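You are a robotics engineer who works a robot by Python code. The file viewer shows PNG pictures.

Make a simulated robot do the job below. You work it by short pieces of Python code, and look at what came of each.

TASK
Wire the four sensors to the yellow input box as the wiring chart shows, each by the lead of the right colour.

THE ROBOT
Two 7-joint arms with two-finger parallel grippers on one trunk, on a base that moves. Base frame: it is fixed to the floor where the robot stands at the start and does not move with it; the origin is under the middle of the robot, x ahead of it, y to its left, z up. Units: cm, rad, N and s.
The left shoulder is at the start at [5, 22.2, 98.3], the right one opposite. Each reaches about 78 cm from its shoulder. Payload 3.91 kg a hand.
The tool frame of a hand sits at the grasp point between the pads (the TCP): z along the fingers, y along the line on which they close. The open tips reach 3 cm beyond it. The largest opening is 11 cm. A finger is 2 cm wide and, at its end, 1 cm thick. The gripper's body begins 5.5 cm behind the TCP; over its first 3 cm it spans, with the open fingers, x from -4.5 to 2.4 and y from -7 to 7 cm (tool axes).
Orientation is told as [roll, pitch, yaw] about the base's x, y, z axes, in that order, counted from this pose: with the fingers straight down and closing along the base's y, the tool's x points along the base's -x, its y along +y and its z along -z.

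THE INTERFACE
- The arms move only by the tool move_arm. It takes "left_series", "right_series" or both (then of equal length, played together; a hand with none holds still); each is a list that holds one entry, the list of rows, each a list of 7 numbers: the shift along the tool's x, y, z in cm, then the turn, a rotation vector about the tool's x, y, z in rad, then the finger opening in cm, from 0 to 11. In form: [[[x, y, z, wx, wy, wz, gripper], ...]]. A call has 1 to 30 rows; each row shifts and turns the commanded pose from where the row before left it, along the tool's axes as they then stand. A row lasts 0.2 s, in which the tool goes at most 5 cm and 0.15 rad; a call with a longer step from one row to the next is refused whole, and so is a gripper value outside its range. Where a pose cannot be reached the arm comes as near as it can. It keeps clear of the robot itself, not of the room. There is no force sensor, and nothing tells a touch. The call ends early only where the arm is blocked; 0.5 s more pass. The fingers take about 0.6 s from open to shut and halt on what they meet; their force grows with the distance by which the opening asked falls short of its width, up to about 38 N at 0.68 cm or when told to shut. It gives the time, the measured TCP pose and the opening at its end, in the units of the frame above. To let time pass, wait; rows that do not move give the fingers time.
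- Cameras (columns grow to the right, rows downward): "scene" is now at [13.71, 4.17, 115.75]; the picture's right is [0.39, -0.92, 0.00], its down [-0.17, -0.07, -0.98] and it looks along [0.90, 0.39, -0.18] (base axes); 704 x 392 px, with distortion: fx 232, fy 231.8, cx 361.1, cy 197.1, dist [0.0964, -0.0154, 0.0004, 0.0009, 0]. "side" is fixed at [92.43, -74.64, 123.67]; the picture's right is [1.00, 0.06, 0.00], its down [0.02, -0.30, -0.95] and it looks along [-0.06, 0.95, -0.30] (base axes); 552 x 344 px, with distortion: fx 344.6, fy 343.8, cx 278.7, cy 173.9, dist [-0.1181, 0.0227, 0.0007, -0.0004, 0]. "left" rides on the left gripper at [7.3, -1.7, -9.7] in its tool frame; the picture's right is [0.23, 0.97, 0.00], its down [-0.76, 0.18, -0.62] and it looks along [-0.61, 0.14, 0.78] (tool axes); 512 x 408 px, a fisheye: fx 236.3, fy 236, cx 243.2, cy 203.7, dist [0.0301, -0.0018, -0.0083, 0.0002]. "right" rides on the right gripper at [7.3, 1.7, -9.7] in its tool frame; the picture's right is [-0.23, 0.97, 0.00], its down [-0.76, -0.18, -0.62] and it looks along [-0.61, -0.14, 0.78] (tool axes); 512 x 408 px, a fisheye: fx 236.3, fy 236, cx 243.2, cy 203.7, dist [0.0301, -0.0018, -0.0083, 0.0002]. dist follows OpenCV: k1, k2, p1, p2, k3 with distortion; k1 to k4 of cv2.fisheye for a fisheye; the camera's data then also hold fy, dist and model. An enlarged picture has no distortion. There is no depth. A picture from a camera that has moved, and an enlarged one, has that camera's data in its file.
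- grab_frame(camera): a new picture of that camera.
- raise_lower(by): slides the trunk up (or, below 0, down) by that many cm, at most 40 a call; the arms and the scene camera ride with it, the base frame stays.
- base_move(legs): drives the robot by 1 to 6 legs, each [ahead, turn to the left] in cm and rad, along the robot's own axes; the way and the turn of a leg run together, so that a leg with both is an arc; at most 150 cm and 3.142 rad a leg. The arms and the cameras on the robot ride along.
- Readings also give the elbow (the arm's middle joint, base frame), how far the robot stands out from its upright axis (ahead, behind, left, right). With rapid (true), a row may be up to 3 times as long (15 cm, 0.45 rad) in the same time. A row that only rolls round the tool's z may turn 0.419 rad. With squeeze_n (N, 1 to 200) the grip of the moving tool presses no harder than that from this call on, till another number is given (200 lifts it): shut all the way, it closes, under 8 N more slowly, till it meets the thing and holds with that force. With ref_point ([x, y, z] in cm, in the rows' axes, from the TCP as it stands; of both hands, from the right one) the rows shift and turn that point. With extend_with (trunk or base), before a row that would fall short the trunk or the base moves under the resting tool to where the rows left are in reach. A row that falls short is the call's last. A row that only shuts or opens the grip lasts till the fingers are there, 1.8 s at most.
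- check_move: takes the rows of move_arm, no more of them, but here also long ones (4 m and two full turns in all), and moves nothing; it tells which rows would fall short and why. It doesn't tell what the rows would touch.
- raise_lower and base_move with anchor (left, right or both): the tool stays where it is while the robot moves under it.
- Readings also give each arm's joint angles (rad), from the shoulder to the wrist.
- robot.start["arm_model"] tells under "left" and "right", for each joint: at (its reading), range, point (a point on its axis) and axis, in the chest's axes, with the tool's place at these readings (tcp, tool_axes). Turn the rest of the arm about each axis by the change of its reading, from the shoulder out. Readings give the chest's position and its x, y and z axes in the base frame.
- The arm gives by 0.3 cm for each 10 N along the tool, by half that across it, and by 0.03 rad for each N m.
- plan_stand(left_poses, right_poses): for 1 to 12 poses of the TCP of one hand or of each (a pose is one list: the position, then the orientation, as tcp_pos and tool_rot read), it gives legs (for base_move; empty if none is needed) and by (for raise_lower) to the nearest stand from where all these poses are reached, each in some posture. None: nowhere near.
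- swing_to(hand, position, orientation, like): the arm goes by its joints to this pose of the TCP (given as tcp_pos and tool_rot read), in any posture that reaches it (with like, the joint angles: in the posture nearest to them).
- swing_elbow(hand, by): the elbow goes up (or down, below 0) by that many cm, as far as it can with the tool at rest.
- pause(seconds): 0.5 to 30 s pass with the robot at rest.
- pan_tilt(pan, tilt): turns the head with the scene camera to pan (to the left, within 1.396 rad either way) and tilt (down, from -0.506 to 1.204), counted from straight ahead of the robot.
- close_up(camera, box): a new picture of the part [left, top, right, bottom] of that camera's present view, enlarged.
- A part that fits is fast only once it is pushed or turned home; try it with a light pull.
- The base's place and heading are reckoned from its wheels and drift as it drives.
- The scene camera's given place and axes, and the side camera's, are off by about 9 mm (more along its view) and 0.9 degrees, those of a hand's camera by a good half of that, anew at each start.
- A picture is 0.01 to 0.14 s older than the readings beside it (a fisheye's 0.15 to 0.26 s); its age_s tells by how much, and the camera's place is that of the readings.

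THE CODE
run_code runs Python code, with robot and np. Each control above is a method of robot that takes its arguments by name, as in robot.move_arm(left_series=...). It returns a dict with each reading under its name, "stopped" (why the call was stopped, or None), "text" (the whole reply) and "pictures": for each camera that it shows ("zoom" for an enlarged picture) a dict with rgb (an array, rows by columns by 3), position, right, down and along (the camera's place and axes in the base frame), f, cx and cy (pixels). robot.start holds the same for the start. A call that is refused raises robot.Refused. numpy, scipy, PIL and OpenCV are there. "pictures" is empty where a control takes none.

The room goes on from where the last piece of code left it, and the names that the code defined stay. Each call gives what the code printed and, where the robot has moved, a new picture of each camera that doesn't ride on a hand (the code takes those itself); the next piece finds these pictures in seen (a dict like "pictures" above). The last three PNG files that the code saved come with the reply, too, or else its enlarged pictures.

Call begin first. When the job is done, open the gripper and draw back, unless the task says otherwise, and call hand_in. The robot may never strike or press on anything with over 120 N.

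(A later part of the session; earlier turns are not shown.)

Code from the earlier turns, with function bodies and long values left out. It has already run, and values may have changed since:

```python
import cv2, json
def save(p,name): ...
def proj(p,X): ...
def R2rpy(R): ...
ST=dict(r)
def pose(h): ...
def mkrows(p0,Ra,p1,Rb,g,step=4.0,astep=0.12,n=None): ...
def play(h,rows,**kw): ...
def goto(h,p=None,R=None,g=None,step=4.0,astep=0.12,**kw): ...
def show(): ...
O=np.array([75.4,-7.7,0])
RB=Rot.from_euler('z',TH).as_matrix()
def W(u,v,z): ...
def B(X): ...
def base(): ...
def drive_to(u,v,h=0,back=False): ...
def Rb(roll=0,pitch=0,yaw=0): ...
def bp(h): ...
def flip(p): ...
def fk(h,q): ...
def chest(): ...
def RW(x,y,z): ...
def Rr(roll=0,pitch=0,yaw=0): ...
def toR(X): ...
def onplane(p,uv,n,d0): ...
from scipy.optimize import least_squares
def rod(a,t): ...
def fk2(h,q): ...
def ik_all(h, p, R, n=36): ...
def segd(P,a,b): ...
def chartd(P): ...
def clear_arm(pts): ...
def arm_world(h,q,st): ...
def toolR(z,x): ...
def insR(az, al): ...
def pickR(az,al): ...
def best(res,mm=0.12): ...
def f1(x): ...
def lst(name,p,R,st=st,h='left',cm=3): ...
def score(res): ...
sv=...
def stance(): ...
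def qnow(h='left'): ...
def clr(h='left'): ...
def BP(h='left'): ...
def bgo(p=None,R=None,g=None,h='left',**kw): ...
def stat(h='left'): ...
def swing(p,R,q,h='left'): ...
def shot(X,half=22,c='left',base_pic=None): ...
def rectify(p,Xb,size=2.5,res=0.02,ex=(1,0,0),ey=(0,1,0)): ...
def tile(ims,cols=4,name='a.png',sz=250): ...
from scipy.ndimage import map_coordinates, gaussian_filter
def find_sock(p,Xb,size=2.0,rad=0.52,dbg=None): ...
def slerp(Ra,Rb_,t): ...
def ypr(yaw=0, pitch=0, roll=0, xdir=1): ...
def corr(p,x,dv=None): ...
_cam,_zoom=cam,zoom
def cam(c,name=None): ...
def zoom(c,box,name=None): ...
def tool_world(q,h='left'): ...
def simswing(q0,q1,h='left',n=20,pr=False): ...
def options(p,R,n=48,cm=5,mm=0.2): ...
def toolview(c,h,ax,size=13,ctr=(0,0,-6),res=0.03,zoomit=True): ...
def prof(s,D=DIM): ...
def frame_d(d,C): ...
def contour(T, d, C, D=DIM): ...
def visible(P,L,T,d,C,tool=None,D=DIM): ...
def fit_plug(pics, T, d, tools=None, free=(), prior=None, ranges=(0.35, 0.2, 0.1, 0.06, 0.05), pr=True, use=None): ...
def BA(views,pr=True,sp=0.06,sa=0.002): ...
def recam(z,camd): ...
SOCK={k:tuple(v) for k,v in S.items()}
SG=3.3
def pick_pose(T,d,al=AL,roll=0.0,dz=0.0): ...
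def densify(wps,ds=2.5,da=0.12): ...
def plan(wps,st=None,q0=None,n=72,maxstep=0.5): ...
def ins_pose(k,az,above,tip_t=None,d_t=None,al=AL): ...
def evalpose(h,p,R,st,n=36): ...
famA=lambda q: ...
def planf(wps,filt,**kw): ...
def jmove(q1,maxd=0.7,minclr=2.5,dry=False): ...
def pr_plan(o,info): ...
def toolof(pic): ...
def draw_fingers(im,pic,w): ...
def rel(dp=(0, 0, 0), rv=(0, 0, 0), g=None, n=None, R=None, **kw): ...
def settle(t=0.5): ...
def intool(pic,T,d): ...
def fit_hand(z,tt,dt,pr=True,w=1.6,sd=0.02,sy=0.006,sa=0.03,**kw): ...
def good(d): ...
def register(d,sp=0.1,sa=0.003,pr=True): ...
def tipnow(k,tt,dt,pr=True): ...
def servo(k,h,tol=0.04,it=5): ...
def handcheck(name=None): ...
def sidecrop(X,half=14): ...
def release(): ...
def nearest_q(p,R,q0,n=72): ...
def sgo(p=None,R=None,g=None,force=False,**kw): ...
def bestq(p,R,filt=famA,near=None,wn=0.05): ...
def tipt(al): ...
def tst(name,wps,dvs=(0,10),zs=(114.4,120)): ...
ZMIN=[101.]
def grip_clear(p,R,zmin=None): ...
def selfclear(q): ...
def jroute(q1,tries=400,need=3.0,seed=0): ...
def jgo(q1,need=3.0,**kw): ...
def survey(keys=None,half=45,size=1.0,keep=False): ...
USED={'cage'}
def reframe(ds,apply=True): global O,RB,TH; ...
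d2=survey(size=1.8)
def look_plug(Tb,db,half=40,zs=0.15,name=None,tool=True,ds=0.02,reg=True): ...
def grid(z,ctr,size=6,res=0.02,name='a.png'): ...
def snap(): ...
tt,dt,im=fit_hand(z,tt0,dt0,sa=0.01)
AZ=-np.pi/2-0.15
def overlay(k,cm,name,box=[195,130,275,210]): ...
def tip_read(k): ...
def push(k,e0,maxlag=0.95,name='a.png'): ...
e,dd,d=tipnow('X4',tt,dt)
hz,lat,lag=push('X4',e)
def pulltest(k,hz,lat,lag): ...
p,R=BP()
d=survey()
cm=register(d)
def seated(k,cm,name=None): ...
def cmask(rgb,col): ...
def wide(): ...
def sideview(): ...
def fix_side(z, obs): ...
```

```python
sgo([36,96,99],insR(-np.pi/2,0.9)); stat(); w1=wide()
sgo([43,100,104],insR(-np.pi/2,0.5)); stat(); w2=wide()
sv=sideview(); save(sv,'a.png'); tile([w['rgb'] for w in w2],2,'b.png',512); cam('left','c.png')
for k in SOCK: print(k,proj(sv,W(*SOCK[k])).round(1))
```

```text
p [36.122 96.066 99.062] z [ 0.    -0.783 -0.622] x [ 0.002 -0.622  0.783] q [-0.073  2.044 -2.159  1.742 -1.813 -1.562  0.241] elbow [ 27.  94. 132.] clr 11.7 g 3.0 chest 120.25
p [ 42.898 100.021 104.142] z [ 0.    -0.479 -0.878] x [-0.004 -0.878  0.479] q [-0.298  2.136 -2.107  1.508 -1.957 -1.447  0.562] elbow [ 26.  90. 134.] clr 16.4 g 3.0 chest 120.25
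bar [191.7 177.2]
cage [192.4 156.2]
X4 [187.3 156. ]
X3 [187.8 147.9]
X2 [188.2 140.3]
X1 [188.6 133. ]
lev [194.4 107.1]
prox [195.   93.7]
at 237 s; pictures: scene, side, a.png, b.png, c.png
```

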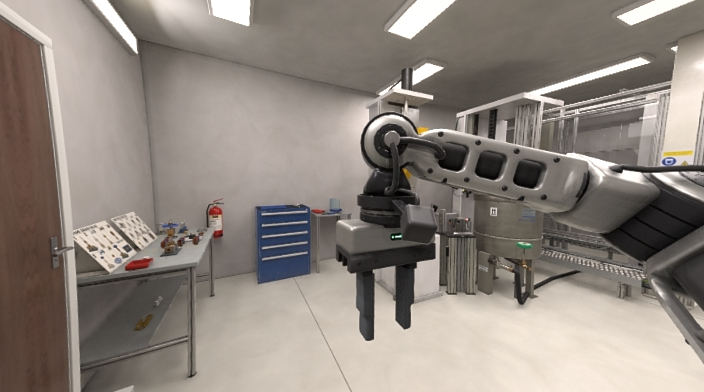

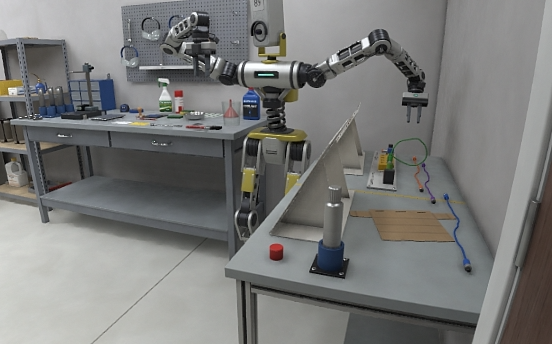

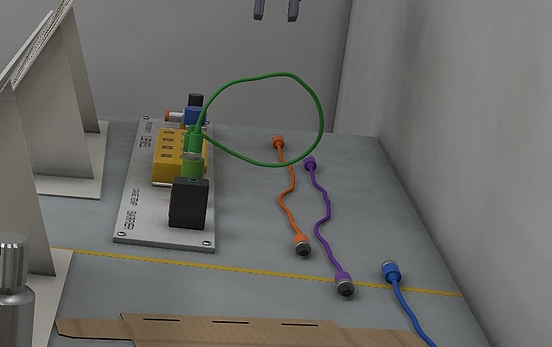

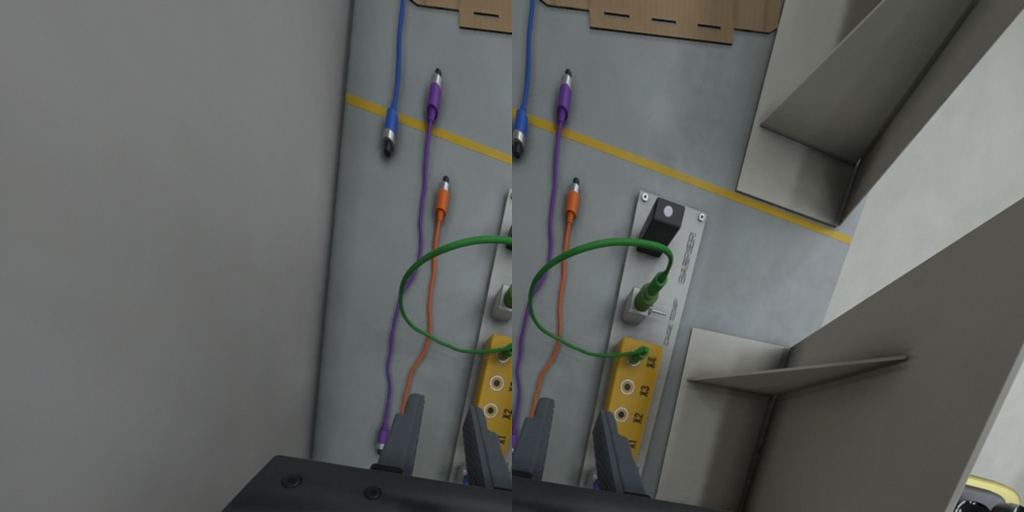

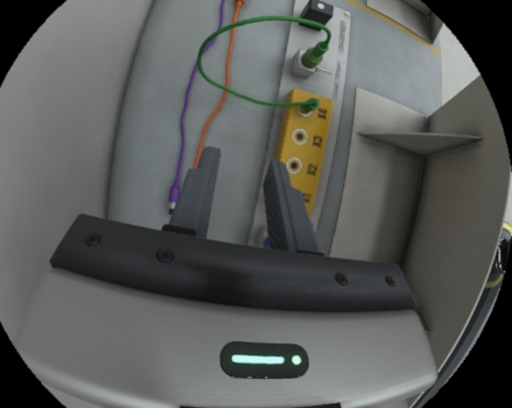

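```python
SIDE_O,SIDE_RB=O.copy(),RB.copy()
def side_fixed(z):
    q=dict(z); k=z['f']/sv['f']; q['cx']=z['cx']-1.5*k; q['cy']=z['cy']+4*k; return q
def sproj(z,Pb): return proj(side_fixed(z),SIDE_O+Pb@SIDE_RB.T)
VG=np.stack(np.meshgrid(np.arange(20,64,0.4),np.arange(40,130,0.4),np.arange(80,112,0.4),indexing='ij'),-1).reshape(-1,3)
def pin(p,P):
    X=P-p['position']; zc=X@p['along']; return np.stack([p['cx']+p['f']*(X@p['right'])/zc,p['cy']+p['f']*(X@p['down'])/zc],1),zc
def carve(col,groups,side):
    P=VG
    def test(p,Pw,dil):
        m=cv2.dilate(cmask(p['rgb'],col).astype(np.uint8),np.ones((dil,dil),np.uint8)); uv,zc=pin(p,Pw); uv=np.round(uv).astype(int)
        ok=(zc>0)&(uv[:,0]>=0)&(uv[:,0]<m.shape[1])&(uv[:,1]>=0)&(uv[:,1]<m.shape[0]); out=np.zeros(len(Pw),bool); out[ok]=m[uv[ok,1],uv[ok,0]]>0; return out
    P=P[test(side_fixed(side),SIDE_O+P@SIDE_RB.T,5)]
    for g in groups: P=P[np.any([test(p,O+P@RB.T,5) for p in g],0)]
    return P
def thin(P,r=2.5):
    out=[];P=P.copy()
    while len(P):
        m=np.linalg.norm(P-P[0],axis=1)<r; out.append(P[m].mean(0)); P=P[~m]
    return np.array(out)
Pg=carve('g',[w1,w2],sv); print(thin(Pg).round(1))
```

```text
[[34.4 88.2 86.6]
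 [34.9 89.  88.4]
 [34.7 74.8 85.9]
 [34.7 77.7 88.9]
 [34.5 78.6 84.9]
 [34.8 80.1 89.3]
 [35.  80.5 84.3]
 [35.1 82.  87.9]
 [34.5 87.2 82.5]
 [35.4 82.2 90.3]
 [35.6 80.1 92.1]
 [35.6 81.6 84.1]
 [35.9 82.6 93. ]
 [35.9 83.6 88.3]
 [35.7 84.4 91. ]
 [35.7 90.  90.5]
 [36.8 89.1 86.8]
 [36.4 77.6 90. ]
 [36.2 85.1 92.9]
 [36.5 90.9 92.1]
 [37.4 82.1 95.2]
 [36.8 86.4 94. ]
 [39.4 83.  96.1]
 [41.1 89.5 85.1]
 [41.6 83.6 96.6]
 [43.3 92.5 95.2]
 [43.6 89.  84.5]
 [43.8 84.8 96.9]
 [45.  91.9 95.5]
 [45.9 85.6 96.2]
 [46.2 88.5 85.1]
 [47.6 86.1 94.5]
 [48.1 88.2 86.5]
 [48.7 86.6 92.5]
 [49.3 86.6 90.2]
 [49.2 87.5 88.4]]
at 237 s; pictures: none, as the robot has not moved
```

```python
A52=np.radians(52); ZP=80.75
To,do=np.array([46.75,118.95,80.7]),np.array([0,1.,0])
pp,Rp=pick_pose(To,do,A52)
for nm,ff in(('P',lambda q:famA(q) and q[5]>0),('N',lambda q:famA(q) and q[5]<0)):
    o,info=planf([(pp+[-1,0,14],Rp),(pp+[0,0,8],Rp),(pp,Rp)],ff); pr_plan(o,info)
    if o: print(simswing(qnow(),o[0][2]))
pi_,Ri=ins_pose('X3',AZ,-1.1,tipt(A52),al=A52)
o2,info=planf([(pi_+[1,3,10],Ri),(pi_+[0,0,5],Ri),(pi_,Ri)],lambda q:famA(q) and q[5]<0); pr_plan(o2,info)
```

```text
(0.1, 'clr', 9.0, 'margin', 0.42)
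   [ 45.8 114.4  97. ] [ 0.22  2.1  -1.95  1.43 -0.86  0.75 -1.06] 16.0 0.46
   [ 46.8 114.4  89. ] [ 0.16  1.84 -2.01  1.25 -0.7   0.65 -1.07] 12.5 0.56
   [ 46.8 114.4  83. ] [ 0.23  1.64 -2.15  1.1  -0.58  0.61 -1.09] 9.0 0.42
1.569040227031266
(0.14, 'clr', 9.0, 'margin', 0.3)
   [ 45.8 114.4  97. ] [ 0.22  2.1  -1.95  1.43  2.28 -0.75  2.09] 16.0 0.46
   [ 46.8 114.4  89. ] [ 0.16  1.84 -2.01  1.25  2.44 -0.65  2.07] 12.5 0.42
   [ 46.8 114.4  83. ] [ 0.23  1.64 -2.15  1.1   2.56 -0.61  2.05] 9.0 0.3
-4.029272415401039
(0.11, 'clr', 8.7, 'margin', 0.34)
   [35.5 97.8 97.8] [-0.09  1.94 -2.21  1.64 -1.87 -1.66  0.14] 11.4 0.34
   [34.5 94.8 92.8] [ 0.06  1.9  -2.16  1.66 -1.88 -1.46  0.12] 9.5 0.4
   [34.5 94.8 87.8] [-0.05  1.72 -2.09  1.56 -1.76 -1.49  0.08] 8.7 0.47
at 237 s; pictures: none, as the robot has not moved
```

```python
ZMIN[0]=92
x=bestq([39,108,103],ypr(0,0.1,0,-1),lambda q:famA(q) and q[5]<0); print(x); jmove(x[2])
o,info=planf([(np.array([39,114,101.]),Rp),(pp+[-1,0,12],Rp),(pp+[0,0,8],Rp),(pp,Rp)],lambda q:famA(q) and q[5]>0); pr_plan(o,info)
jgo(o[0][2])
rel(g=3.6,n=1)
sgo(pp+[-1,0,12],Rp); sgo(pp+[0,0,8],Rp); sgo(pp+[0,0,4],Rp); stat()
To,do,z=look_plug(To,do,half=70,name='a.png'); cam('left','b.png');
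```

```text
(np.float64(15.42290260891081), np.float64(0.3524559631955104), array([-0.723,  2.213, -1.928,  1.763, -2.05 , -1.059,  0.498]))
p [ 38.974 108.068 102.792] z [ 0.002  0.103 -0.995] x [ 0.003 -0.995 -0.103] q [-0.726  2.201 -1.932  1.747 -2.046 -1.065  0.503] elbow [ 25.  83. 133.] clr 15.7 g 3.0 chest 120.26
(0.24, 'clr', 9.0, 'margin', 0.29)
   [ 39. 114. 101.] [-0.23  2.27 -1.83  1.8  -0.52  0.49 -1.25] 14.7 0.29
   [ 46.2 114.4  93. ] [ 0.06  1.95 -1.92  1.36 -0.67  0.65 -1.12] 14.3 0.61
   [ 46.8 114.4  83. ] [ 0.23  1.64 -2.14  1.1  -0.58  0.61 -1.09] 9.0 0.42
p [ 38.909 114.046 101.062] z [ 0.001  0.619 -0.785] x [-0.002 -0.785 -0.619] q [-0.206  2.269 -1.84   1.782 -0.541  0.503 -1.241] elbow [ 24.  90. 138.] clr 15.0 g 3.0 chest 120.4
p [ 46.692 114.254  86.962] z [ 0.003  0.615 -0.788] x [ 0.003 -0.788 -0.615] q [-0.119  1.738 -1.841  1.185 -0.501  0.609 -1.169] elbow [ 30.  93. 124.] clr 11.0 g 3.59 chest 120.4
reg ['lev'] [ 0.13  0.09 -0.14] [ 0.3 -1.8 -0.9] rms 0.1
fit n 112 med 0.0043 inl 0.97 {}
plug [ 46.737 118.872  80.673] [-0.007  1.     0.012] tool [ 46.935 114.262  86.882]
at 246 s; pictures: scene, side, a.png, b.png
```

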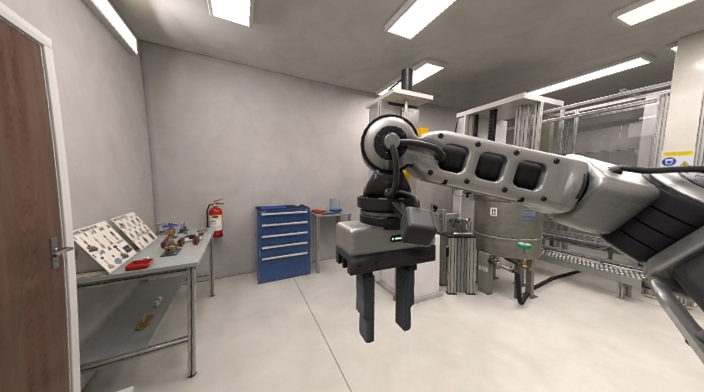

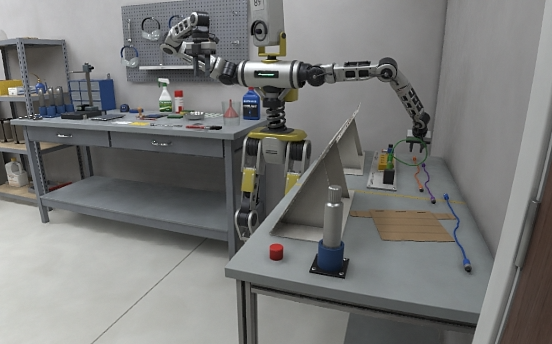

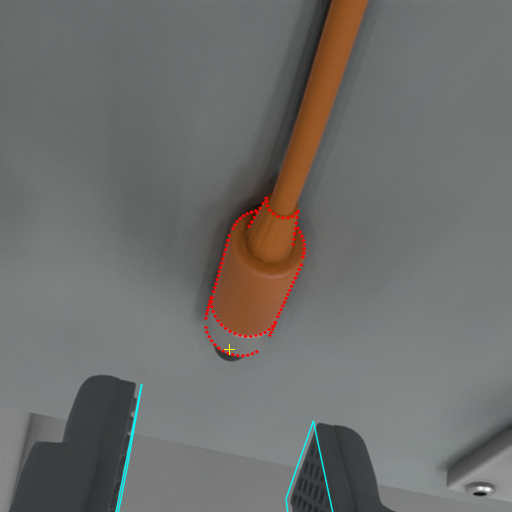

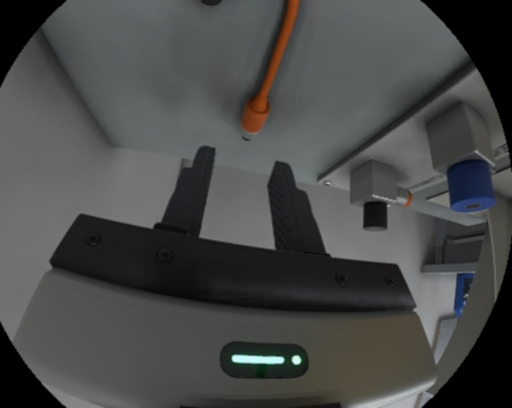

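```python
def final_pick(T,d,z,al,off=0.0):
    global tt,dt
    pp,Rp=pick_pose(T,d,al,dz=T[2]-ZP); dp=pp-B(toolof(z)[0]); print('dp',dp)
    rel(dp+[0,0,0.8]); T,d,z=look_plug(T,d,half=70,reg=False)
    pp,Rp=pick_pose(T,d,al,dz=T[2]-ZP); dp=pp-B(toolof(z)[0]); dp[2]=0.5*(dp[2]+(pp[2]-T[2]+80.75-BP()[0][2]))-0.03; print('dp',dp)
    rel(dp,n=3); T,d,z=look_plug(T,d,half=70,reg=False,name='a.png',ds=0.003); stat()
    tt0,dt0=intool(z,W(*T),RB@d); print('before',tt0,dt0); c=tt0-SG*dt0; c[1]=0; dt0[1]=0; dt0/=np.linalg.norm(dt0); tt0=c+SG*dt0
    rel(g=0.0,n=1); rel(n=2); settle()
    z=zoom('left',[170,90,320,240]); tt,dt,im=fit_hand(z,tt0,dt0,sa=0.01)
    rel([0,0,0.6],n=3); rel([0,0,1.4],n=3); settle()
    z=zoom('left',[170,90,320,240]); tt,dt,im=fit_hand(z,tt0,dt0,sa=0.01); save(im,'b.png'); stat()
final_pick(To,do,z,A52)
```

```text
dp [-0.168  0.064 -3.98 ]
fit n 111 med 0.0047 inl 0.93 {}
plug [ 46.757 118.972  80.716] [-0.007  1.     0.014] tool [ 46.733 114.458  83.837]
dp [ 0.055 -0.032 -0.958]
fit n 113 med 0.0034 inl 0.95 {}
plug [ 46.678 119.056  80.665] [-0.007  1.     0.015] tool [ 46.684 114.505  82.909]
p [ 46.595 114.383  83.072] z [ 0.001  0.617 -0.787] x [ 0.002 -0.787 -0.617] q [-0.124  1.616 -1.838  1.082 -0.497  0.604 -1.136] elbow [ 30.  94. 120.] clr 8.8 g 3.59 chest 120.4
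before [-2.202  0.007  4.571] [-0.797  0.006  0.604]
fit n 58 med 0.0068 inl 0.91 {}
tip [-2.265 -0.003  4.538] dir [-0.797  0.001  0.605] alpha 52.8 centre [ 0.364 -0.007  2.543]
fit n 58 med 0.007 inl 0.9 {}
tip [-2.269 -0.001  4.54 ] dir [-0.797  0.001  0.604] alpha 52.9 centre [ 0.362 -0.004  2.548]
p [ 46.532 114.232  84.922] z [ 0.001  0.617 -0.787] x [ 0.002 -0.787 -0.617] q [-0.126  1.677 -1.833  1.138 -0.506  0.602 -1.145] elbow [ 30.  94. 121.] clr 9.9 g 1.43 chest 120.39
at 253 s; pictures: scene, side, a.png, b.png
```

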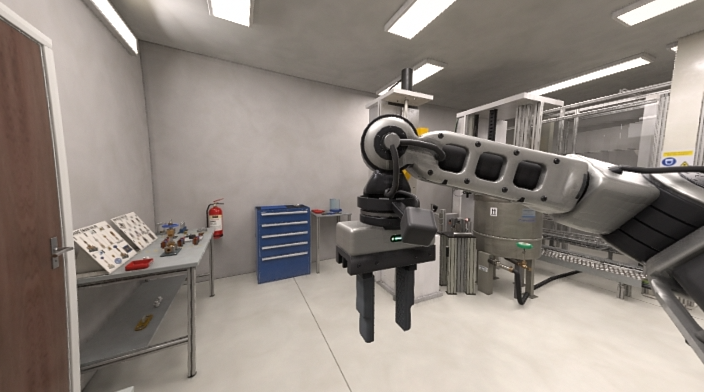

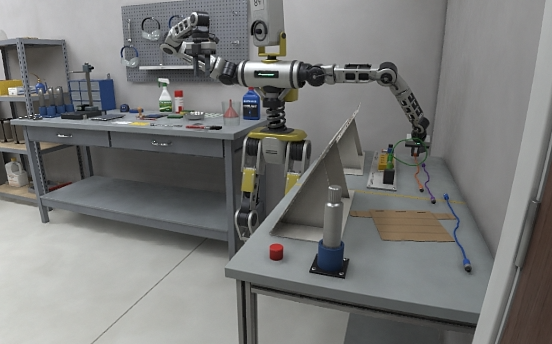

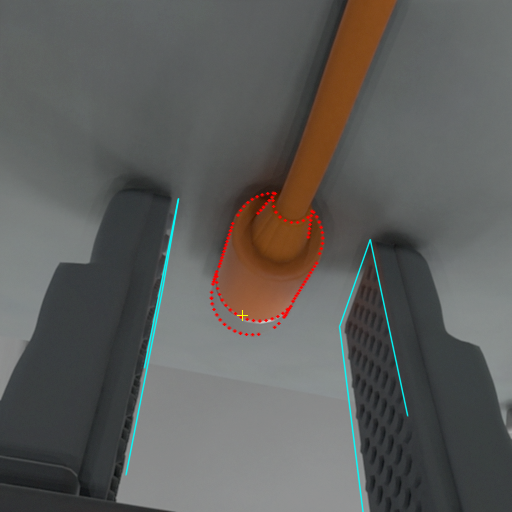

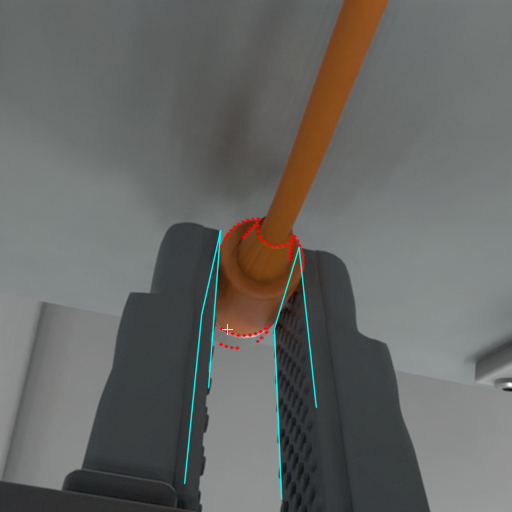

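```python
sgo([45,112,91]); sgo([41,110,97]); stat()
al=np.arctan2(-dt[0],dt[2]); pi_,Ri=ins_pose('X3',AZ,-1.1,tt,al=al)
o2,info=planf([(pi_+[1,4,9],Ri),(pi_+[0,0,5],Ri),(pi_,Ri)],lambda q:famA(q) and q[5]<0); pr_plan(o2,info)
ZMIN[0]=88; jmove(o2[0][2],dry=True); save(sideview(),'a.png'); cam('left','b.png');
```

```text
p [ 41.12  109.867  97.002] z [ 0.003  0.617 -0.787] x [ 0.002 -0.787 -0.617] q [-0.223  2.168 -1.677  1.684 -0.681  0.583 -1.012] elbow [ 26.  90. 135.] clr 16.4 g 1.43 chest 120.39
(0.17, 'clr', 8.7, 'margin', 0.28)
   [35.5 99.  96.8] [-0.08  1.86 -2.26  1.59 -1.83 -1.72  0.12] 11.2 0.28
   [34.5 95.  92.8] [ 0.07  1.88 -2.18  1.65 -1.87 -1.49  0.11] 9.6 0.39
   [34.5 95.  87.8] [-0.04  1.71 -2.11  1.54 -1.75 -1.52  0.08] 8.7 0.45
0.0 tcp [ 41. 110.  97.] elb [ 26.  90. 135.] wr [ 41.  98. 112.] 9.1
0.08 tcp [ 44. 111.  96.] elb [ 27.  91. 135.] wr [ 41. 100. 112.] 8.1
0.15 tcp [ 46. 111.  96.] elb [ 27.  91. 134.] wr [ 41. 101. 111.] 7.4
0.23 tcp [ 48. 111.  95.] elb [ 27.  91. 134.] wr [ 41. 103. 111.] 6.7
0.31 tcp [ 50. 110.  95.] elb [ 27.  92. 133.] wr [ 41. 104. 110.] 6.0
0.38 tcp [ 50. 109.  94.] elb [ 28.  92. 132.] wr [ 40. 105. 110.] 5.4
0.46 tcp [ 50. 107.  94.] elb [ 28.  92. 132.] wr [ 40. 106. 110.] 4.9
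0.54 tcp [ 50. 106.  93.] elb [ 28.  93. 131.] wr [ 40. 108. 109.] 4.6
0.62 tcp [ 48. 104.  93.] elb [ 29.  93. 131.] wr [ 40. 109. 109.] 4.2
0.69 tcp [ 46. 103.  93.] elb [ 29.  93. 130.] wr [ 39. 110. 109.] 4.2
0.77 tcp [ 44. 101.  93.] elb [ 29.  94. 129.] wr [ 39. 111. 109.] 4.5
0.85 tcp [ 41. 100.  94.] elb [ 29.  94. 129.] wr [ 38. 112. 109.] 5.5
0.92 tcp [38. 99. 95.] elb [ 29.  94. 128.] wr [ 38. 113. 108.] 7.0
1.0 tcp [36. 99. 97.] elb [ 29.  94. 128.] wr [ 38. 114. 108.] 8.1
at 257 s; pictures: scene, side, a.png, b.png
```

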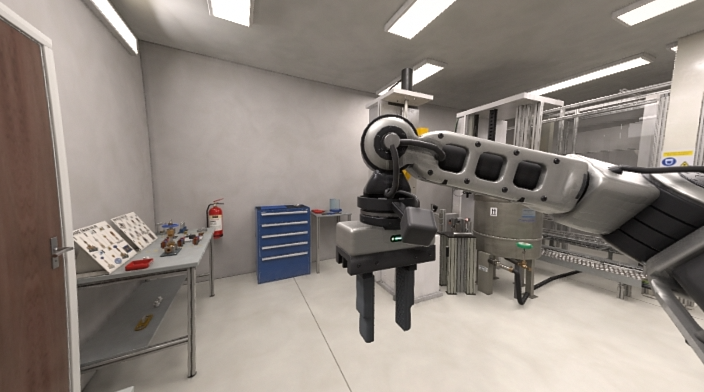

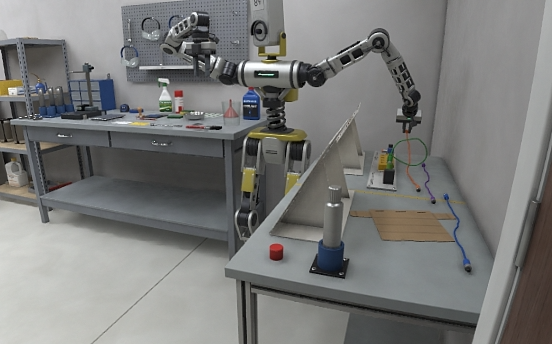

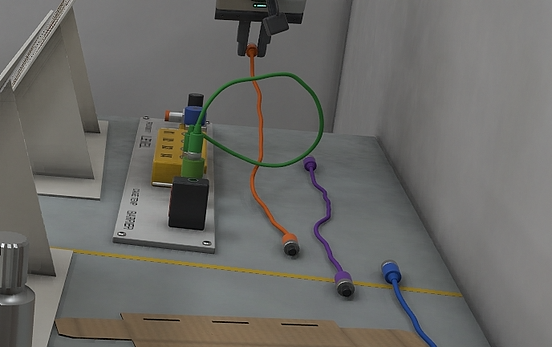

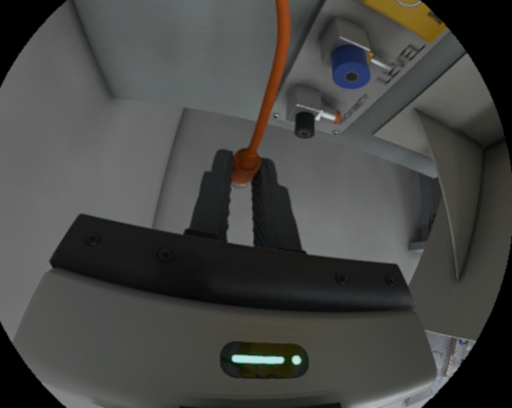

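```python
jmove((qnow()+o2[0][2])/2); save(sideview(),'a.png')
jmove(o2[0][2]); settle(); save(sideview(),'b.png'); cam('left','c.png'); handcheck();
```

```text
p [ 49.996 106.548  93.522] z [ 0.52  -0.03  -0.854] x [-0.213 -0.972 -0.096] q [-0.155  2.011 -1.979  1.614 -1.288 -0.579 -0.408] elbow [ 28.  92. 132.] clr 15.1 g 1.43 chest 120.24
p [35.406 99.    96.632] z [-0.122 -0.789 -0.602] x [-0.083 -0.596  0.799] q [-0.091  1.847 -2.267  1.562 -1.819 -1.747  0.136] elbow [ 29.  94. 127.] clr 11.6 g 1.44 chest 120.21
fit n 61 med 0.0071 inl 0.95 {}
tip [-2.286 -0.015  4.505] dir [-0.798 -0.004  0.602] alpha 53.0 centre [ 0.349 -0.001  2.518]
at 264 s; pictures: scene, side, a.png, b.png, c.png
```

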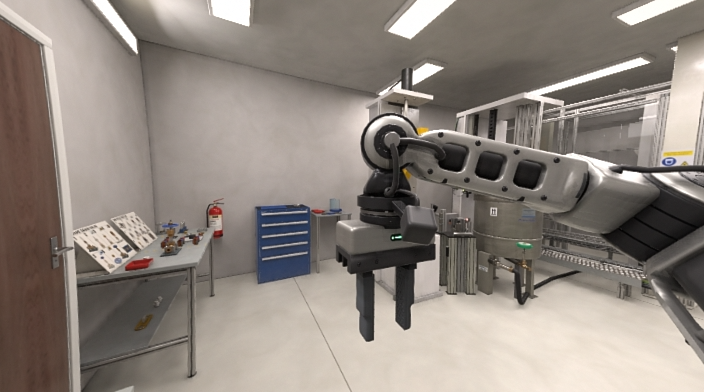

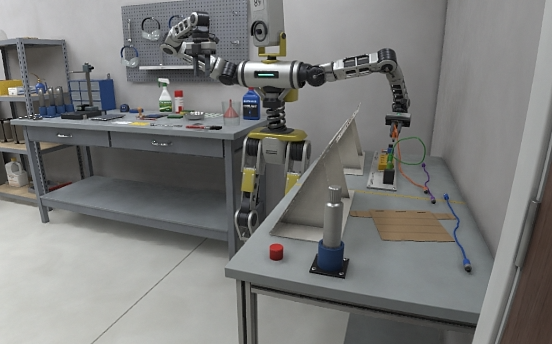

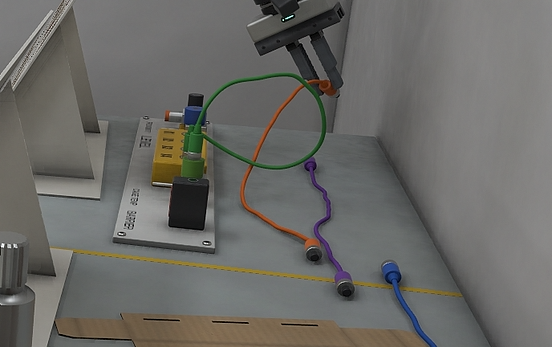

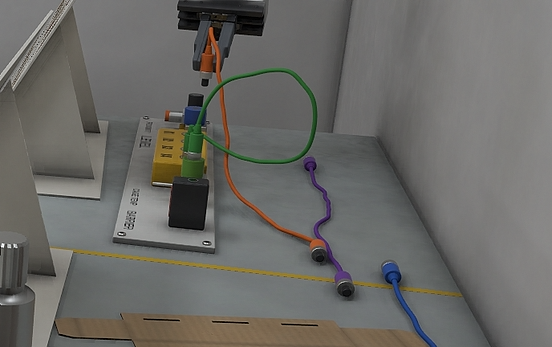

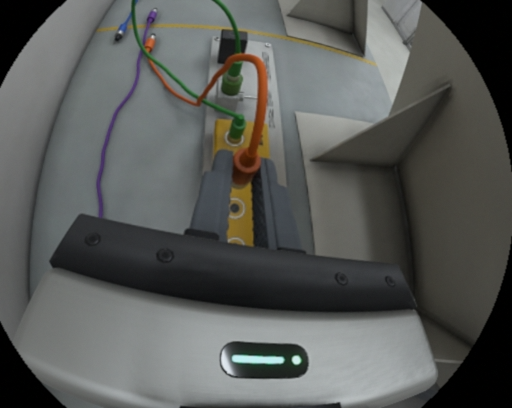

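```python
def lineup(k,pi_,Ri):
    sgo(pi_+[0,0,5],Ri); stat()
    R=BP()[1]; hz=R[:,2]*[1,1,0]; hz/=np.linalg.norm(hz); y=R[:,1]
    e,dd,d=tipnow(k,tt,dt)
    rel(-0.75*y+1.0*hz+[0,0,2.0]-e); e,dd,d=tipnow(k,tt,dt); zoom('left',[190,120,300,230],'a.png'); print({k:np.round(v[1:4],3) for k,v in d['det'].items()})
    if k not in good(d): print('hole not seen'); return None
    rel(np.array([0,0,0.4])-e); e,dd,d=tipnow(k,tt,dt); overlay(k,d['cam'],'b.png'); save(sideview(),'c.png'); handcheck()
    return e
e=lineup('X3',pi_,Ri)
```

```text
p [34.638 94.807 92.662] z [-0.114 -0.792 -0.6  ] x [-0.092 -0.593  0.8  ] q [-0.066  1.85  -2.105  1.623 -1.817 -1.553  0.112] elbow [ 29.  94. 127.] clr 10.1 g 1.44 chest 120.22
reg ['X3'] [-0.05 -0.02  0.01] [-0.2  0.4 -0.1] rms 0.03
tip-socket [ 0.295 -0.038  3.9  ] dir [ 0.    -0.002 -1.   ]
reg ['X3'] [ 0.05 -0.1   0.01] [-0.6 -0.3  0.2] rms 0.06
tip-socket [ 0.55  -1.115  1.932] dir [ 0.003 -0.004 -1.   ]
{'X3': array([0.806, 0.499, 0.004]), 'X2': array([0.031, 0.477, 0.037]), 'X1': array([0.021, 0.463, 0.053])}
reg [] [0. 0. 0.] [0. 0. 0.] rms None
tip-socket [0.046 0.128 0.385] dir [ 0.003 -0.003 -1.   ]
fit n 62 med 0.0088 inl 0.95 {}
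tip [-2.3   -0.014  4.492] dir [-0.803 -0.004  0.596] alpha 53.4 centre [ 0.349 -0.     2.524]
at 268 s; pictures: scene, side, a.png, b.png, c.png
```

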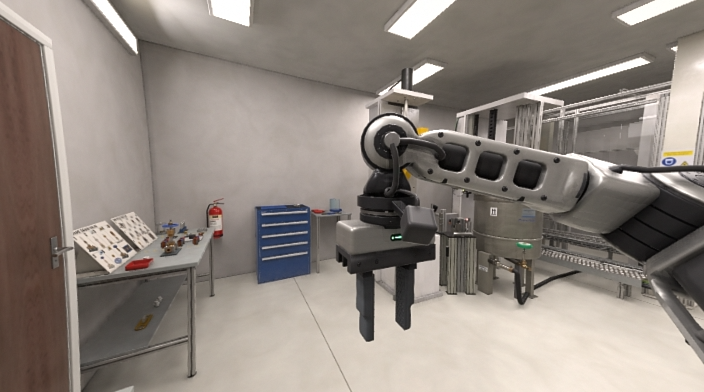

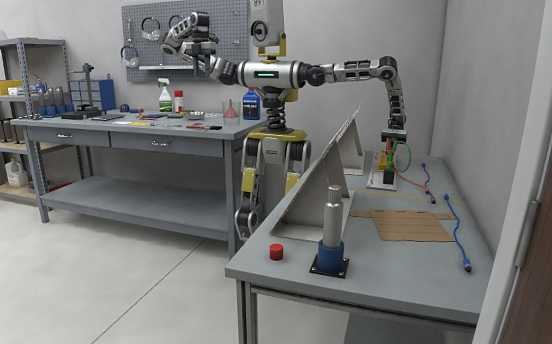

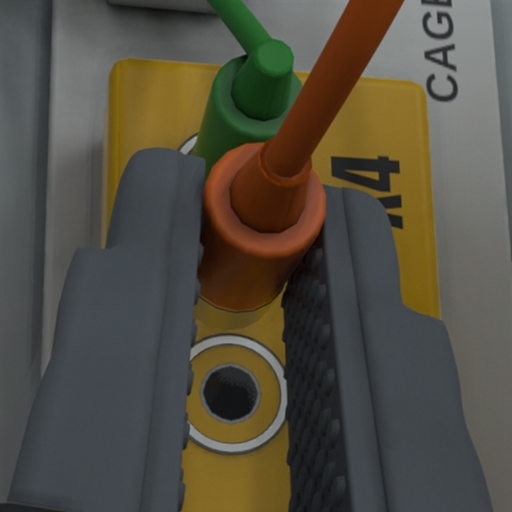

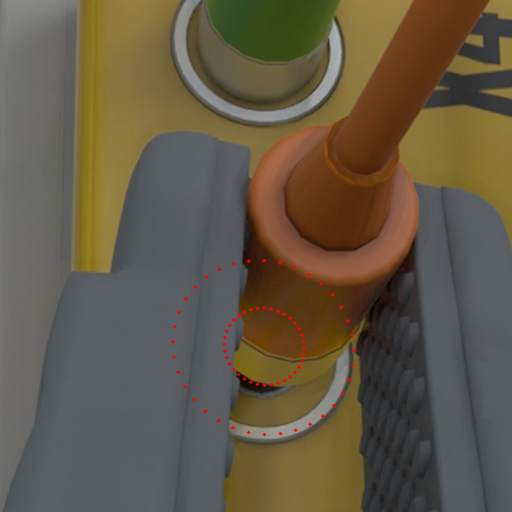

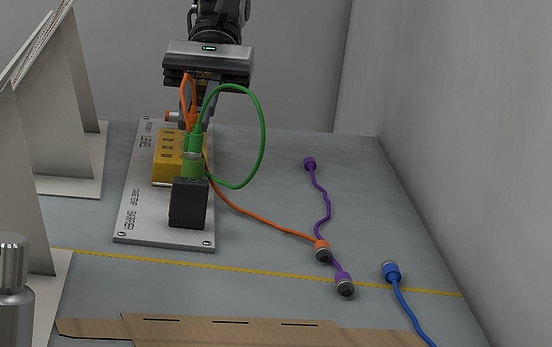

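```python
def find_arc(z,Xb,r0,rg=0.25,excl=None):
    # centre of the bright ring round a box port, from its visible part
    hsv=cv2.cvtColor(z['rgb'],cv2.COLOR_RGB2HSV).astype(np.float32); wv=gaussian_filter(z['rgb'].min(2).astype(np.float32),1.2)
    c=np.array(Xb,float); th=np.linspace(0,2*np.pi,90,endpoint=False); E=np.stack([np.cos(th),np.sin(th),0*th],1)
    for rg_ in(rg,0.12):
        rs=np.arange(r0-rg_-0.15,r0+rg_+0.15,0.01); P=c+E[:,None]*rs[None,:,None]; uv=proj(z,O+P.reshape(-1,3)@RB.T).reshape(len(th),len(rs),2)
        v=map_coordinates(wv,[uv[...,1],uv[...,0]],order=1); ridge=np.full(v.shape,-99.); ridge[:,15:-15]=gaussian_filter(v,(0,2))[:,15:-15]-np.maximum(v[:,:-30],v[:,30:])
        j=ridge.argmax(1); ok=(ridge.max(1)>45)&(j>15)&(j<len(rs)-16)
        if ok.sum()<14: return None
        rk=np.array([ (lambda w,r:(w*r).sum()/w.sum())(np.clip(v[i,j[i]-14:j[i]+15]-0.5*(v[i,j[i]]+max(v[i,j[i]-15],v[i,j[i]+15])),0,None)+1e-6,rs[j[i]-14:j[i]+15]) for i in np.where(ok)[0]])
        Q=c[:2]+E[ok,:2]*rk[:,None]; f=least_squares(lambda x:np.linalg.norm(Q-x,axis=1)-r0,c[:2],loss='cauchy',f_scale=0.02); c[:2]=f.x
    return c,int((np.abs(f.fun)<0.03).sum()),float(np.median(rk))
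dq=survey(keys=['X3','X4','X2']); 
for k,zz in dq['z'].items(): print(k,find_arc(zz,SOCK[k],1.05),SOCK[k])
zz=d2['z']['X1']; print('calib',find_arc(zz,find_sock(zz,SOCK['X1'])[1],1.05),find_sock(zz,SOCK['X1'])[1])
e[1]-=0.11
hz,lat,lag=push('X3',e,maxlag=0.8)
```

```text
X3 (array([34.23 , 92.8  , 84.369]), 27, 1.0497422677246027) (np.float64(34.18023524072935), np.float64(92.72632989192284), np.float64(84.36924622366828))
X4 (array([34.252, 88.582, 84.388]), 55, 1.0406253957909788) (np.float64(34.222919784240645), np.float64(88.51009399225282), np.float64(84.3876537778492))
X2 (array([34.202, 97.061, 84.341]), 35, 1.0492811956738273) (np.float64(34.1396393545305), np.float64(96.94045678092064), np.float64(84.34119901479254))
calib (array([ 33.926, 101.172,  84.333]), 55, 1.027544442507148) [ 33.93  101.159  84.333]
cmd -0.35 depth -0.31 lag 0.04 [ 0.11  0.13 -0.32] [-0.08 -0.02 -0.29] slip [-0.02  0.02 -0.03] []
cmd -0.70 depth -0.50 lag 0.20 [ 0.04  0.05 -0.49] [ 0.08 -0.01 -0.52] slip [-0.01  0.01 -0.02] []
cmd -1.05 depth -0.66 lag 0.39 [-0.15 -0.04 -0.63] [-0.1   0.03 -0.72] slip [-0.01  0.   -0.02] []
cmd -1.30 depth -0.84 lag 0.46 [ 0.01 -0.1  -0.81] [-0.02  0.07 -0.89] slip [-0.01  0.01 -0.02] []
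cmd -1.55 depth -0.99 lag 0.56 [ 0.03  0.05 -0.95] [-0.04 -0.01 -1.08] slip [-0.   -0.   -0.01] []
cmd -1.80 depth -1.21 lag 0.59 [-0.01 -0.12 -1.17] [ 0.02 -0.06 -1.29] slip [-0.11  0.05 -0.15] []
cmd -2.05 depth -1.25 lag 0.80 [ 0.01 -0.18 -1.23] [ 0.03 -0.07 -1.29] slip [-0.12  0.04 -0.15] []
home
at 277 s; pictures: scene, side, a.png
```

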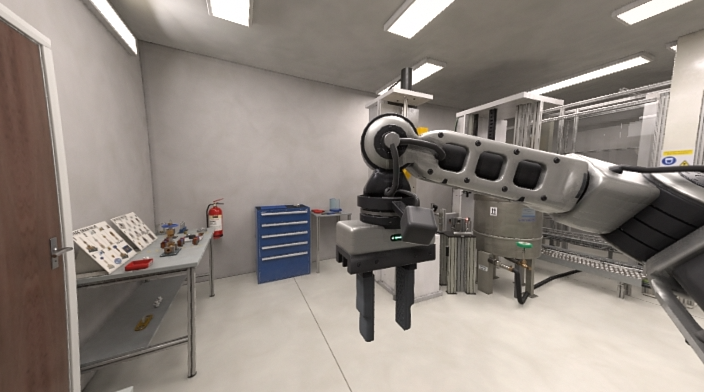

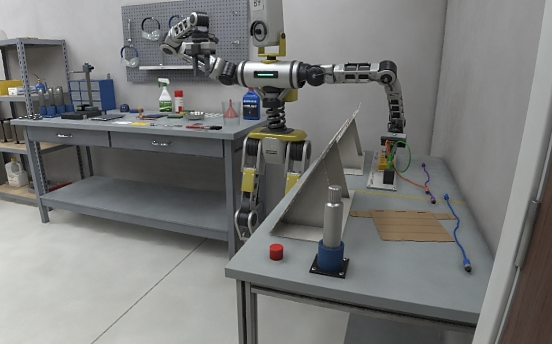

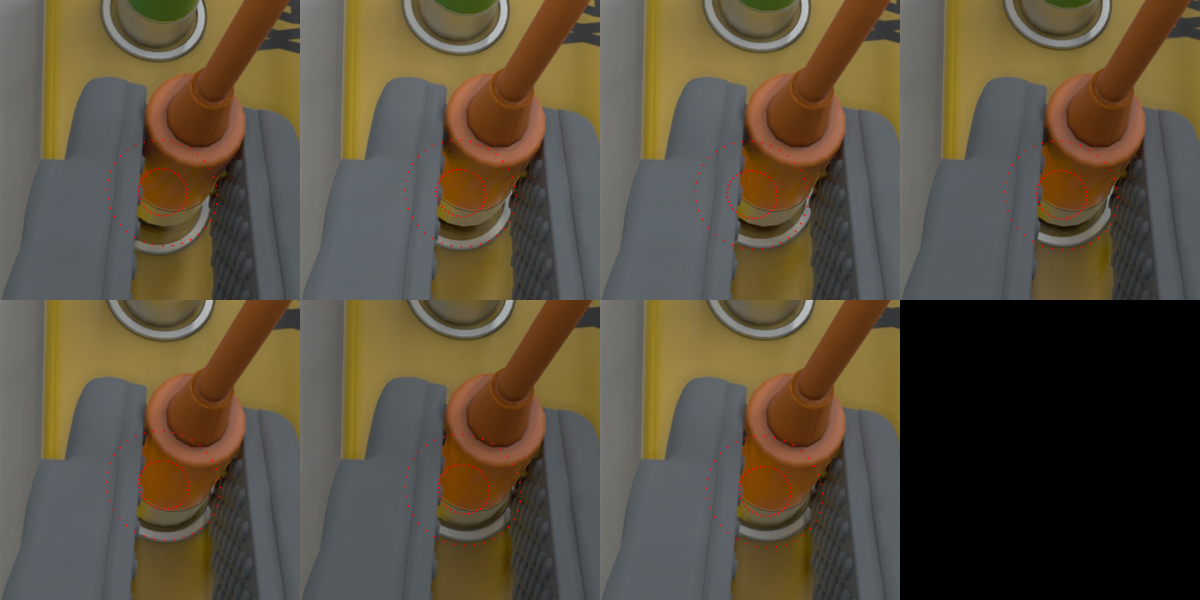

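```python
_survey=survey
def survey(keys=None,half=45,size=1.0,keep=False):
    d=_survey(keys or list(SOCK),half,size)
    for k in list(d['det']):
        v=d['det'][k]; okh=k not in USED and v[1]>0.3 and v[3]<0.008 and 0.46<v[2]<0.54
        if okh: continue
        a=find_arc(d['z'][k],SOCK[k],1.04) if k[0]=='X' else None
        if a is not None and a[1]>=24: d['det'][k]=(proj(d['z'][k],W(*a[0])),0.35,0.5,0.007,a[0])
        else: d['det'][k]=(v[0],0,0,1,v[4])
    return d
pulltest('X3',hz,lat,lag)
rel(g=3.0,n=1); rel(n=2); settle()
p,R=BP(); rel(-4.0*R[:,2]+[0,0,0.5]); settle(); stat()
USED.add('X3'); d=survey(); cm=register(d); tile([seated('X3',cm),seated('X4',cm)],2,'a.png',512)
sgo([37,100,98],insR(-np.pi/2,0.75)); w1=wide()
sgo([44,102,104],insR(-np.pi/2,0.5)); stat(); w2=wide(); sv2=sideview(); save(sv2,'b.png'); cam('left','c.png')
for c_ in 'go': print(c_,thin(carve(c_,[w1,w2],sv2),3).round(0).tolist())
```

```text
neutral [-0.03 -0.06 -1.3 ] pulled [-0.03 -0.05 -1.29] tcp rise 0.01
p [34.772 98.043 90.542] z [-0.118 -0.789 -0.603] x [-0.095 -0.596  0.797] q [-0.115  1.702 -2.192  1.51  -1.73  -1.677  0.079] elbow [ 30.  94. 123.] clr 9.9 g 3.03 chest 120.07
reg ['X4', 'X3', 'X2'] [ 0.03 -0.01 -0.06] [-0.  -0.2 -0.5] rms 0.29
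fit n 117 med 0.0058 inl 0.93 {}
X3 seat [-0.007 -0.019 -1.122] [ 0.004 -0.013 -1.   ]
fit n 116 med 0.0085 inl 0.95 {}
X4 seat [-0.025 -0.007 -1.22 ] [ 0.008  0.03  -1.   ]
p [ 43.963 102.026 103.952] z [ 0.004 -0.477 -0.879] x [-0.002 -0.879  0.477] q [-0.344  2.039 -2.183  1.415 -1.869 -1.552  0.548] elbow [ 27.  90. 132.] clr 15.2 g 3.03 chest 120.07
g [[35.0, 80.0, 89.0], [35.0, 87.0, 87.0], [35.0, 89.0, 89.0], [35.0, 76.0, 91.0], [35.0, 79.0, 85.0], [34.0, 86.0, 83.0], [36.0, 68.0, 88.0], [35.0, 79.0, 92.0], [36.0, 82.0, 84.0], [35.0, 82.0, 91.0], [35.0, 72.0, 91.0], [36.0, 75.0, 92.0], [36.0, 80.0, 94.0], [36.0, 84.0, 87.0], [36.0, 89.0, 91.0], [36.0, 84.0, 93.0], [36.0, 86.0, 88.0], [37.0, 78.0, 95.0], [37.0, 90.0, 94.0], [37.0, 66.0, 89.0], [38.0, 78.0, 96.0], [38.0, 79.0, 85.0], [38.0, 87.0, 95.0], [39.0, 64.0, 89.0], [40.0, 75.0, 96.0], [40.0, 76.0, 85.0], [41.0, 73.0, 87.0], [41.0, 73.0, 95.0], [42.0, 71.0, 89.0], [42.0, 73.0, 90.0], [42.0, 70.0, 91.0], [42.0, 72.0, 92.0], [42.0, 73.0, 92.0]]
o [[33.0, 84.0, 91.0], [32.0, 87.0, 92.0], [32.0, 90.0, 90.0], [33.0, 86.0, 94.0], [33.0, 89.0, 94.0], [33.0, 91.0, 92.0], [33.0, 91.0, 80.0], [34.0, 93.0, 89.0], [34.0, 92.0, 93.0], [34.0, 93.0, 87.0], [34.0, 83.0, 90.0], [35.0, 94.0, 91.0], [37.0, 83.0, 86.0], [38.0, 83.0, 82.0], [41.0, 81.0, 81.0], [43.0, 79.0, 81.0], [45.0, 76.0, 80.0], [47.0, 74.0, 81.0], [49.0, 69.0, 81.0], [49.0, 71.0, 81.0]]
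at 288 s; pictures: scene, side, a.png, b.png, c.png
```

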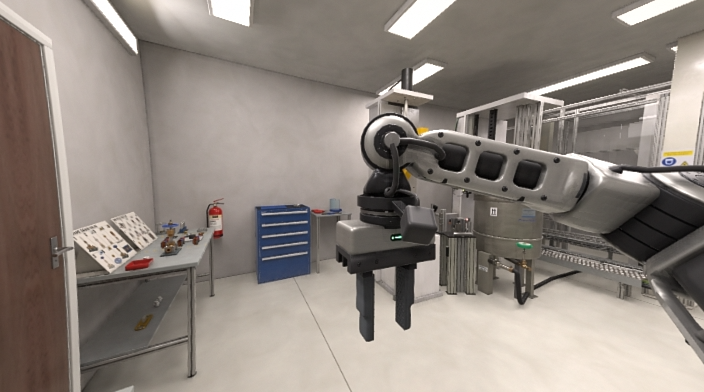

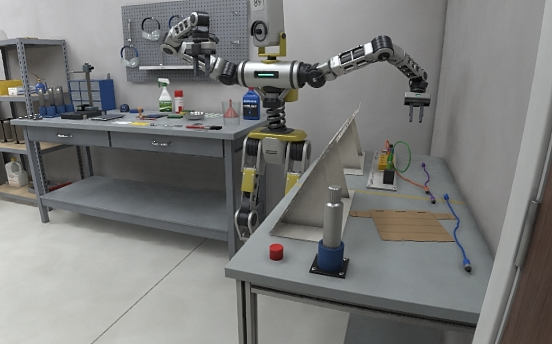

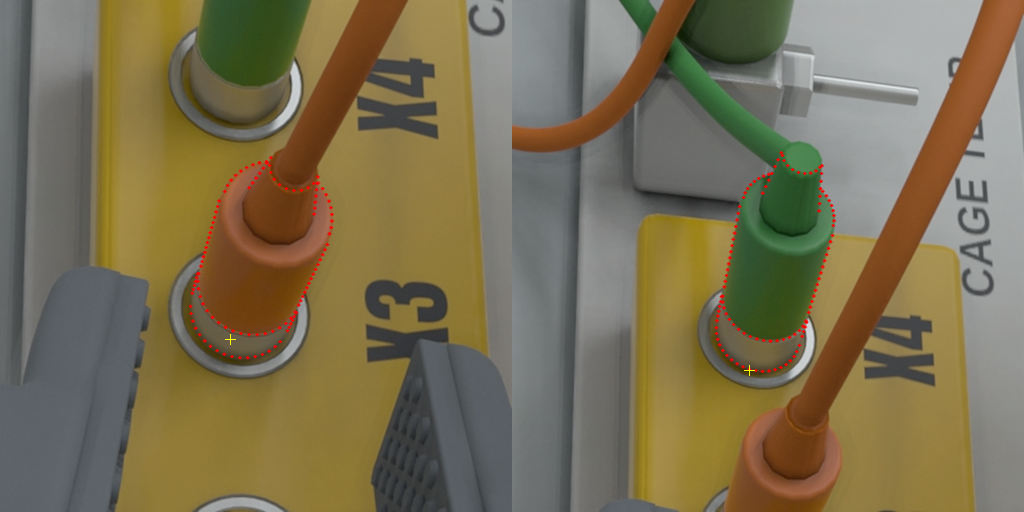

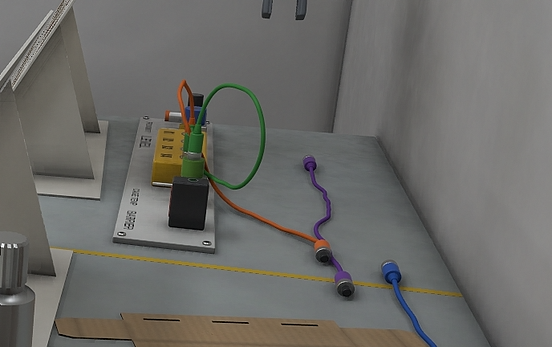

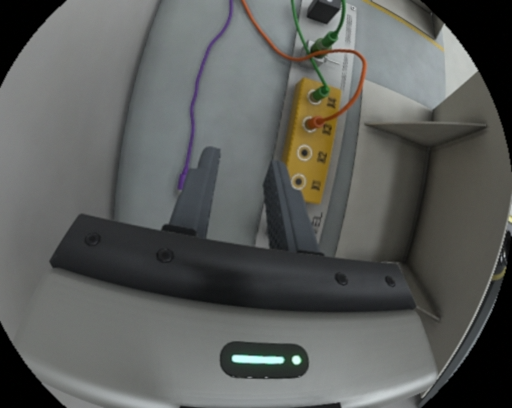

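```python
Tp,dp_=np.array([50.4,107.9,80.7]),np.array([0,1.,0])
pp,Rp=pick_pose(Tp,dp_,A52)
ZMIN[0]=96
x=bestq([39,108,104],ypr(0,0.1,0,-1),lambda q:famA(q) and q[5]<0); jmove(x[2])
o,info=planf([(np.array([39,112,103.]),Rp),(pp+[-1,2,13],Rp),(pp+[0,0,8],Rp),(pp,Rp)],lambda q:famA(q) and q[5]>0); pr_plan(o,info)
jgo(o[0][2])
rel(g=3.6,n=1)
sgo(pp+[-1,2,13],Rp); stat(); sgo(pp+[0,0,8],Rp); sgo(pp+[0,0,4],Rp); stat()
Tp,dp_,z=look_plug(Tp,dp_,half=70,name='a.png'); cam('left','b.png');
```

```text
p [ 38.993 108.073 104.052] z [ 0.002  0.099 -0.995] x [-0.003 -0.995 -0.099] q [-0.742  2.21  -1.953  1.74  -2.046 -1.105  0.503] elbow [ 25.  83. 133.] clr 16.2 g 3.03 chest 120.38
(0.61, 'clr', 7.9, 'margin', 0.26)
   [ 39. 112. 103.] [-0.57  2.31 -1.72  1.82  0.04  0.49 -1.69] 15.0 0.26
   [ 49.7 104.7  94.3] [-0.59  1.97 -1.35  1.21 -0.38  0.83 -1.2 ] 13.8 0.56
   [ 50.4 103.4  83. ] [-0.84  1.58 -0.7   0.88 -0.9   0.97 -0.9 ] 7.9 0.32
p [ 39.002 111.969 102.872] z [-0.002  0.614 -0.789] x [-0.    -0.789 -0.614] q [-0.517  2.299 -1.74   1.803 -0.044  0.504 -1.625] elbow [ 23.  85. 136.] clr 15.3 g 3.03 chest 120.26
p [ 49.172 105.415  96.082] z [ 0.011  0.618 -0.786] x [-0.002 -0.786 -0.618] q [-0.777  2.03  -1.367  1.253 -0.103  0.782 -1.388] elbow [ 28.  85. 128.] clr 13.7 g 3.63 chest 120.23
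p [ 50.355 103.289  86.942] z [ 0.002  0.614 -0.789] x [ 0.003 -0.789 -0.614] q [-0.862  1.745 -0.929  0.97  -0.567  0.888 -1.045] elbow [ 30.  90. 122.] clr 10.0 g 3.63 chest 120.35
reg ['X1'] [ 0.02 -0.05 -0.15] [-0.5 -2.3  0.7] rms 0.1
fit n 116 med 0.0036 inl 0.96 {}
plug [ 50.361 107.998  80.694] [-0.003  1.     0.01 ] tool [ 50.642 103.26   86.888]
at 300 s; pictures: scene, side, a.png, b.png
```

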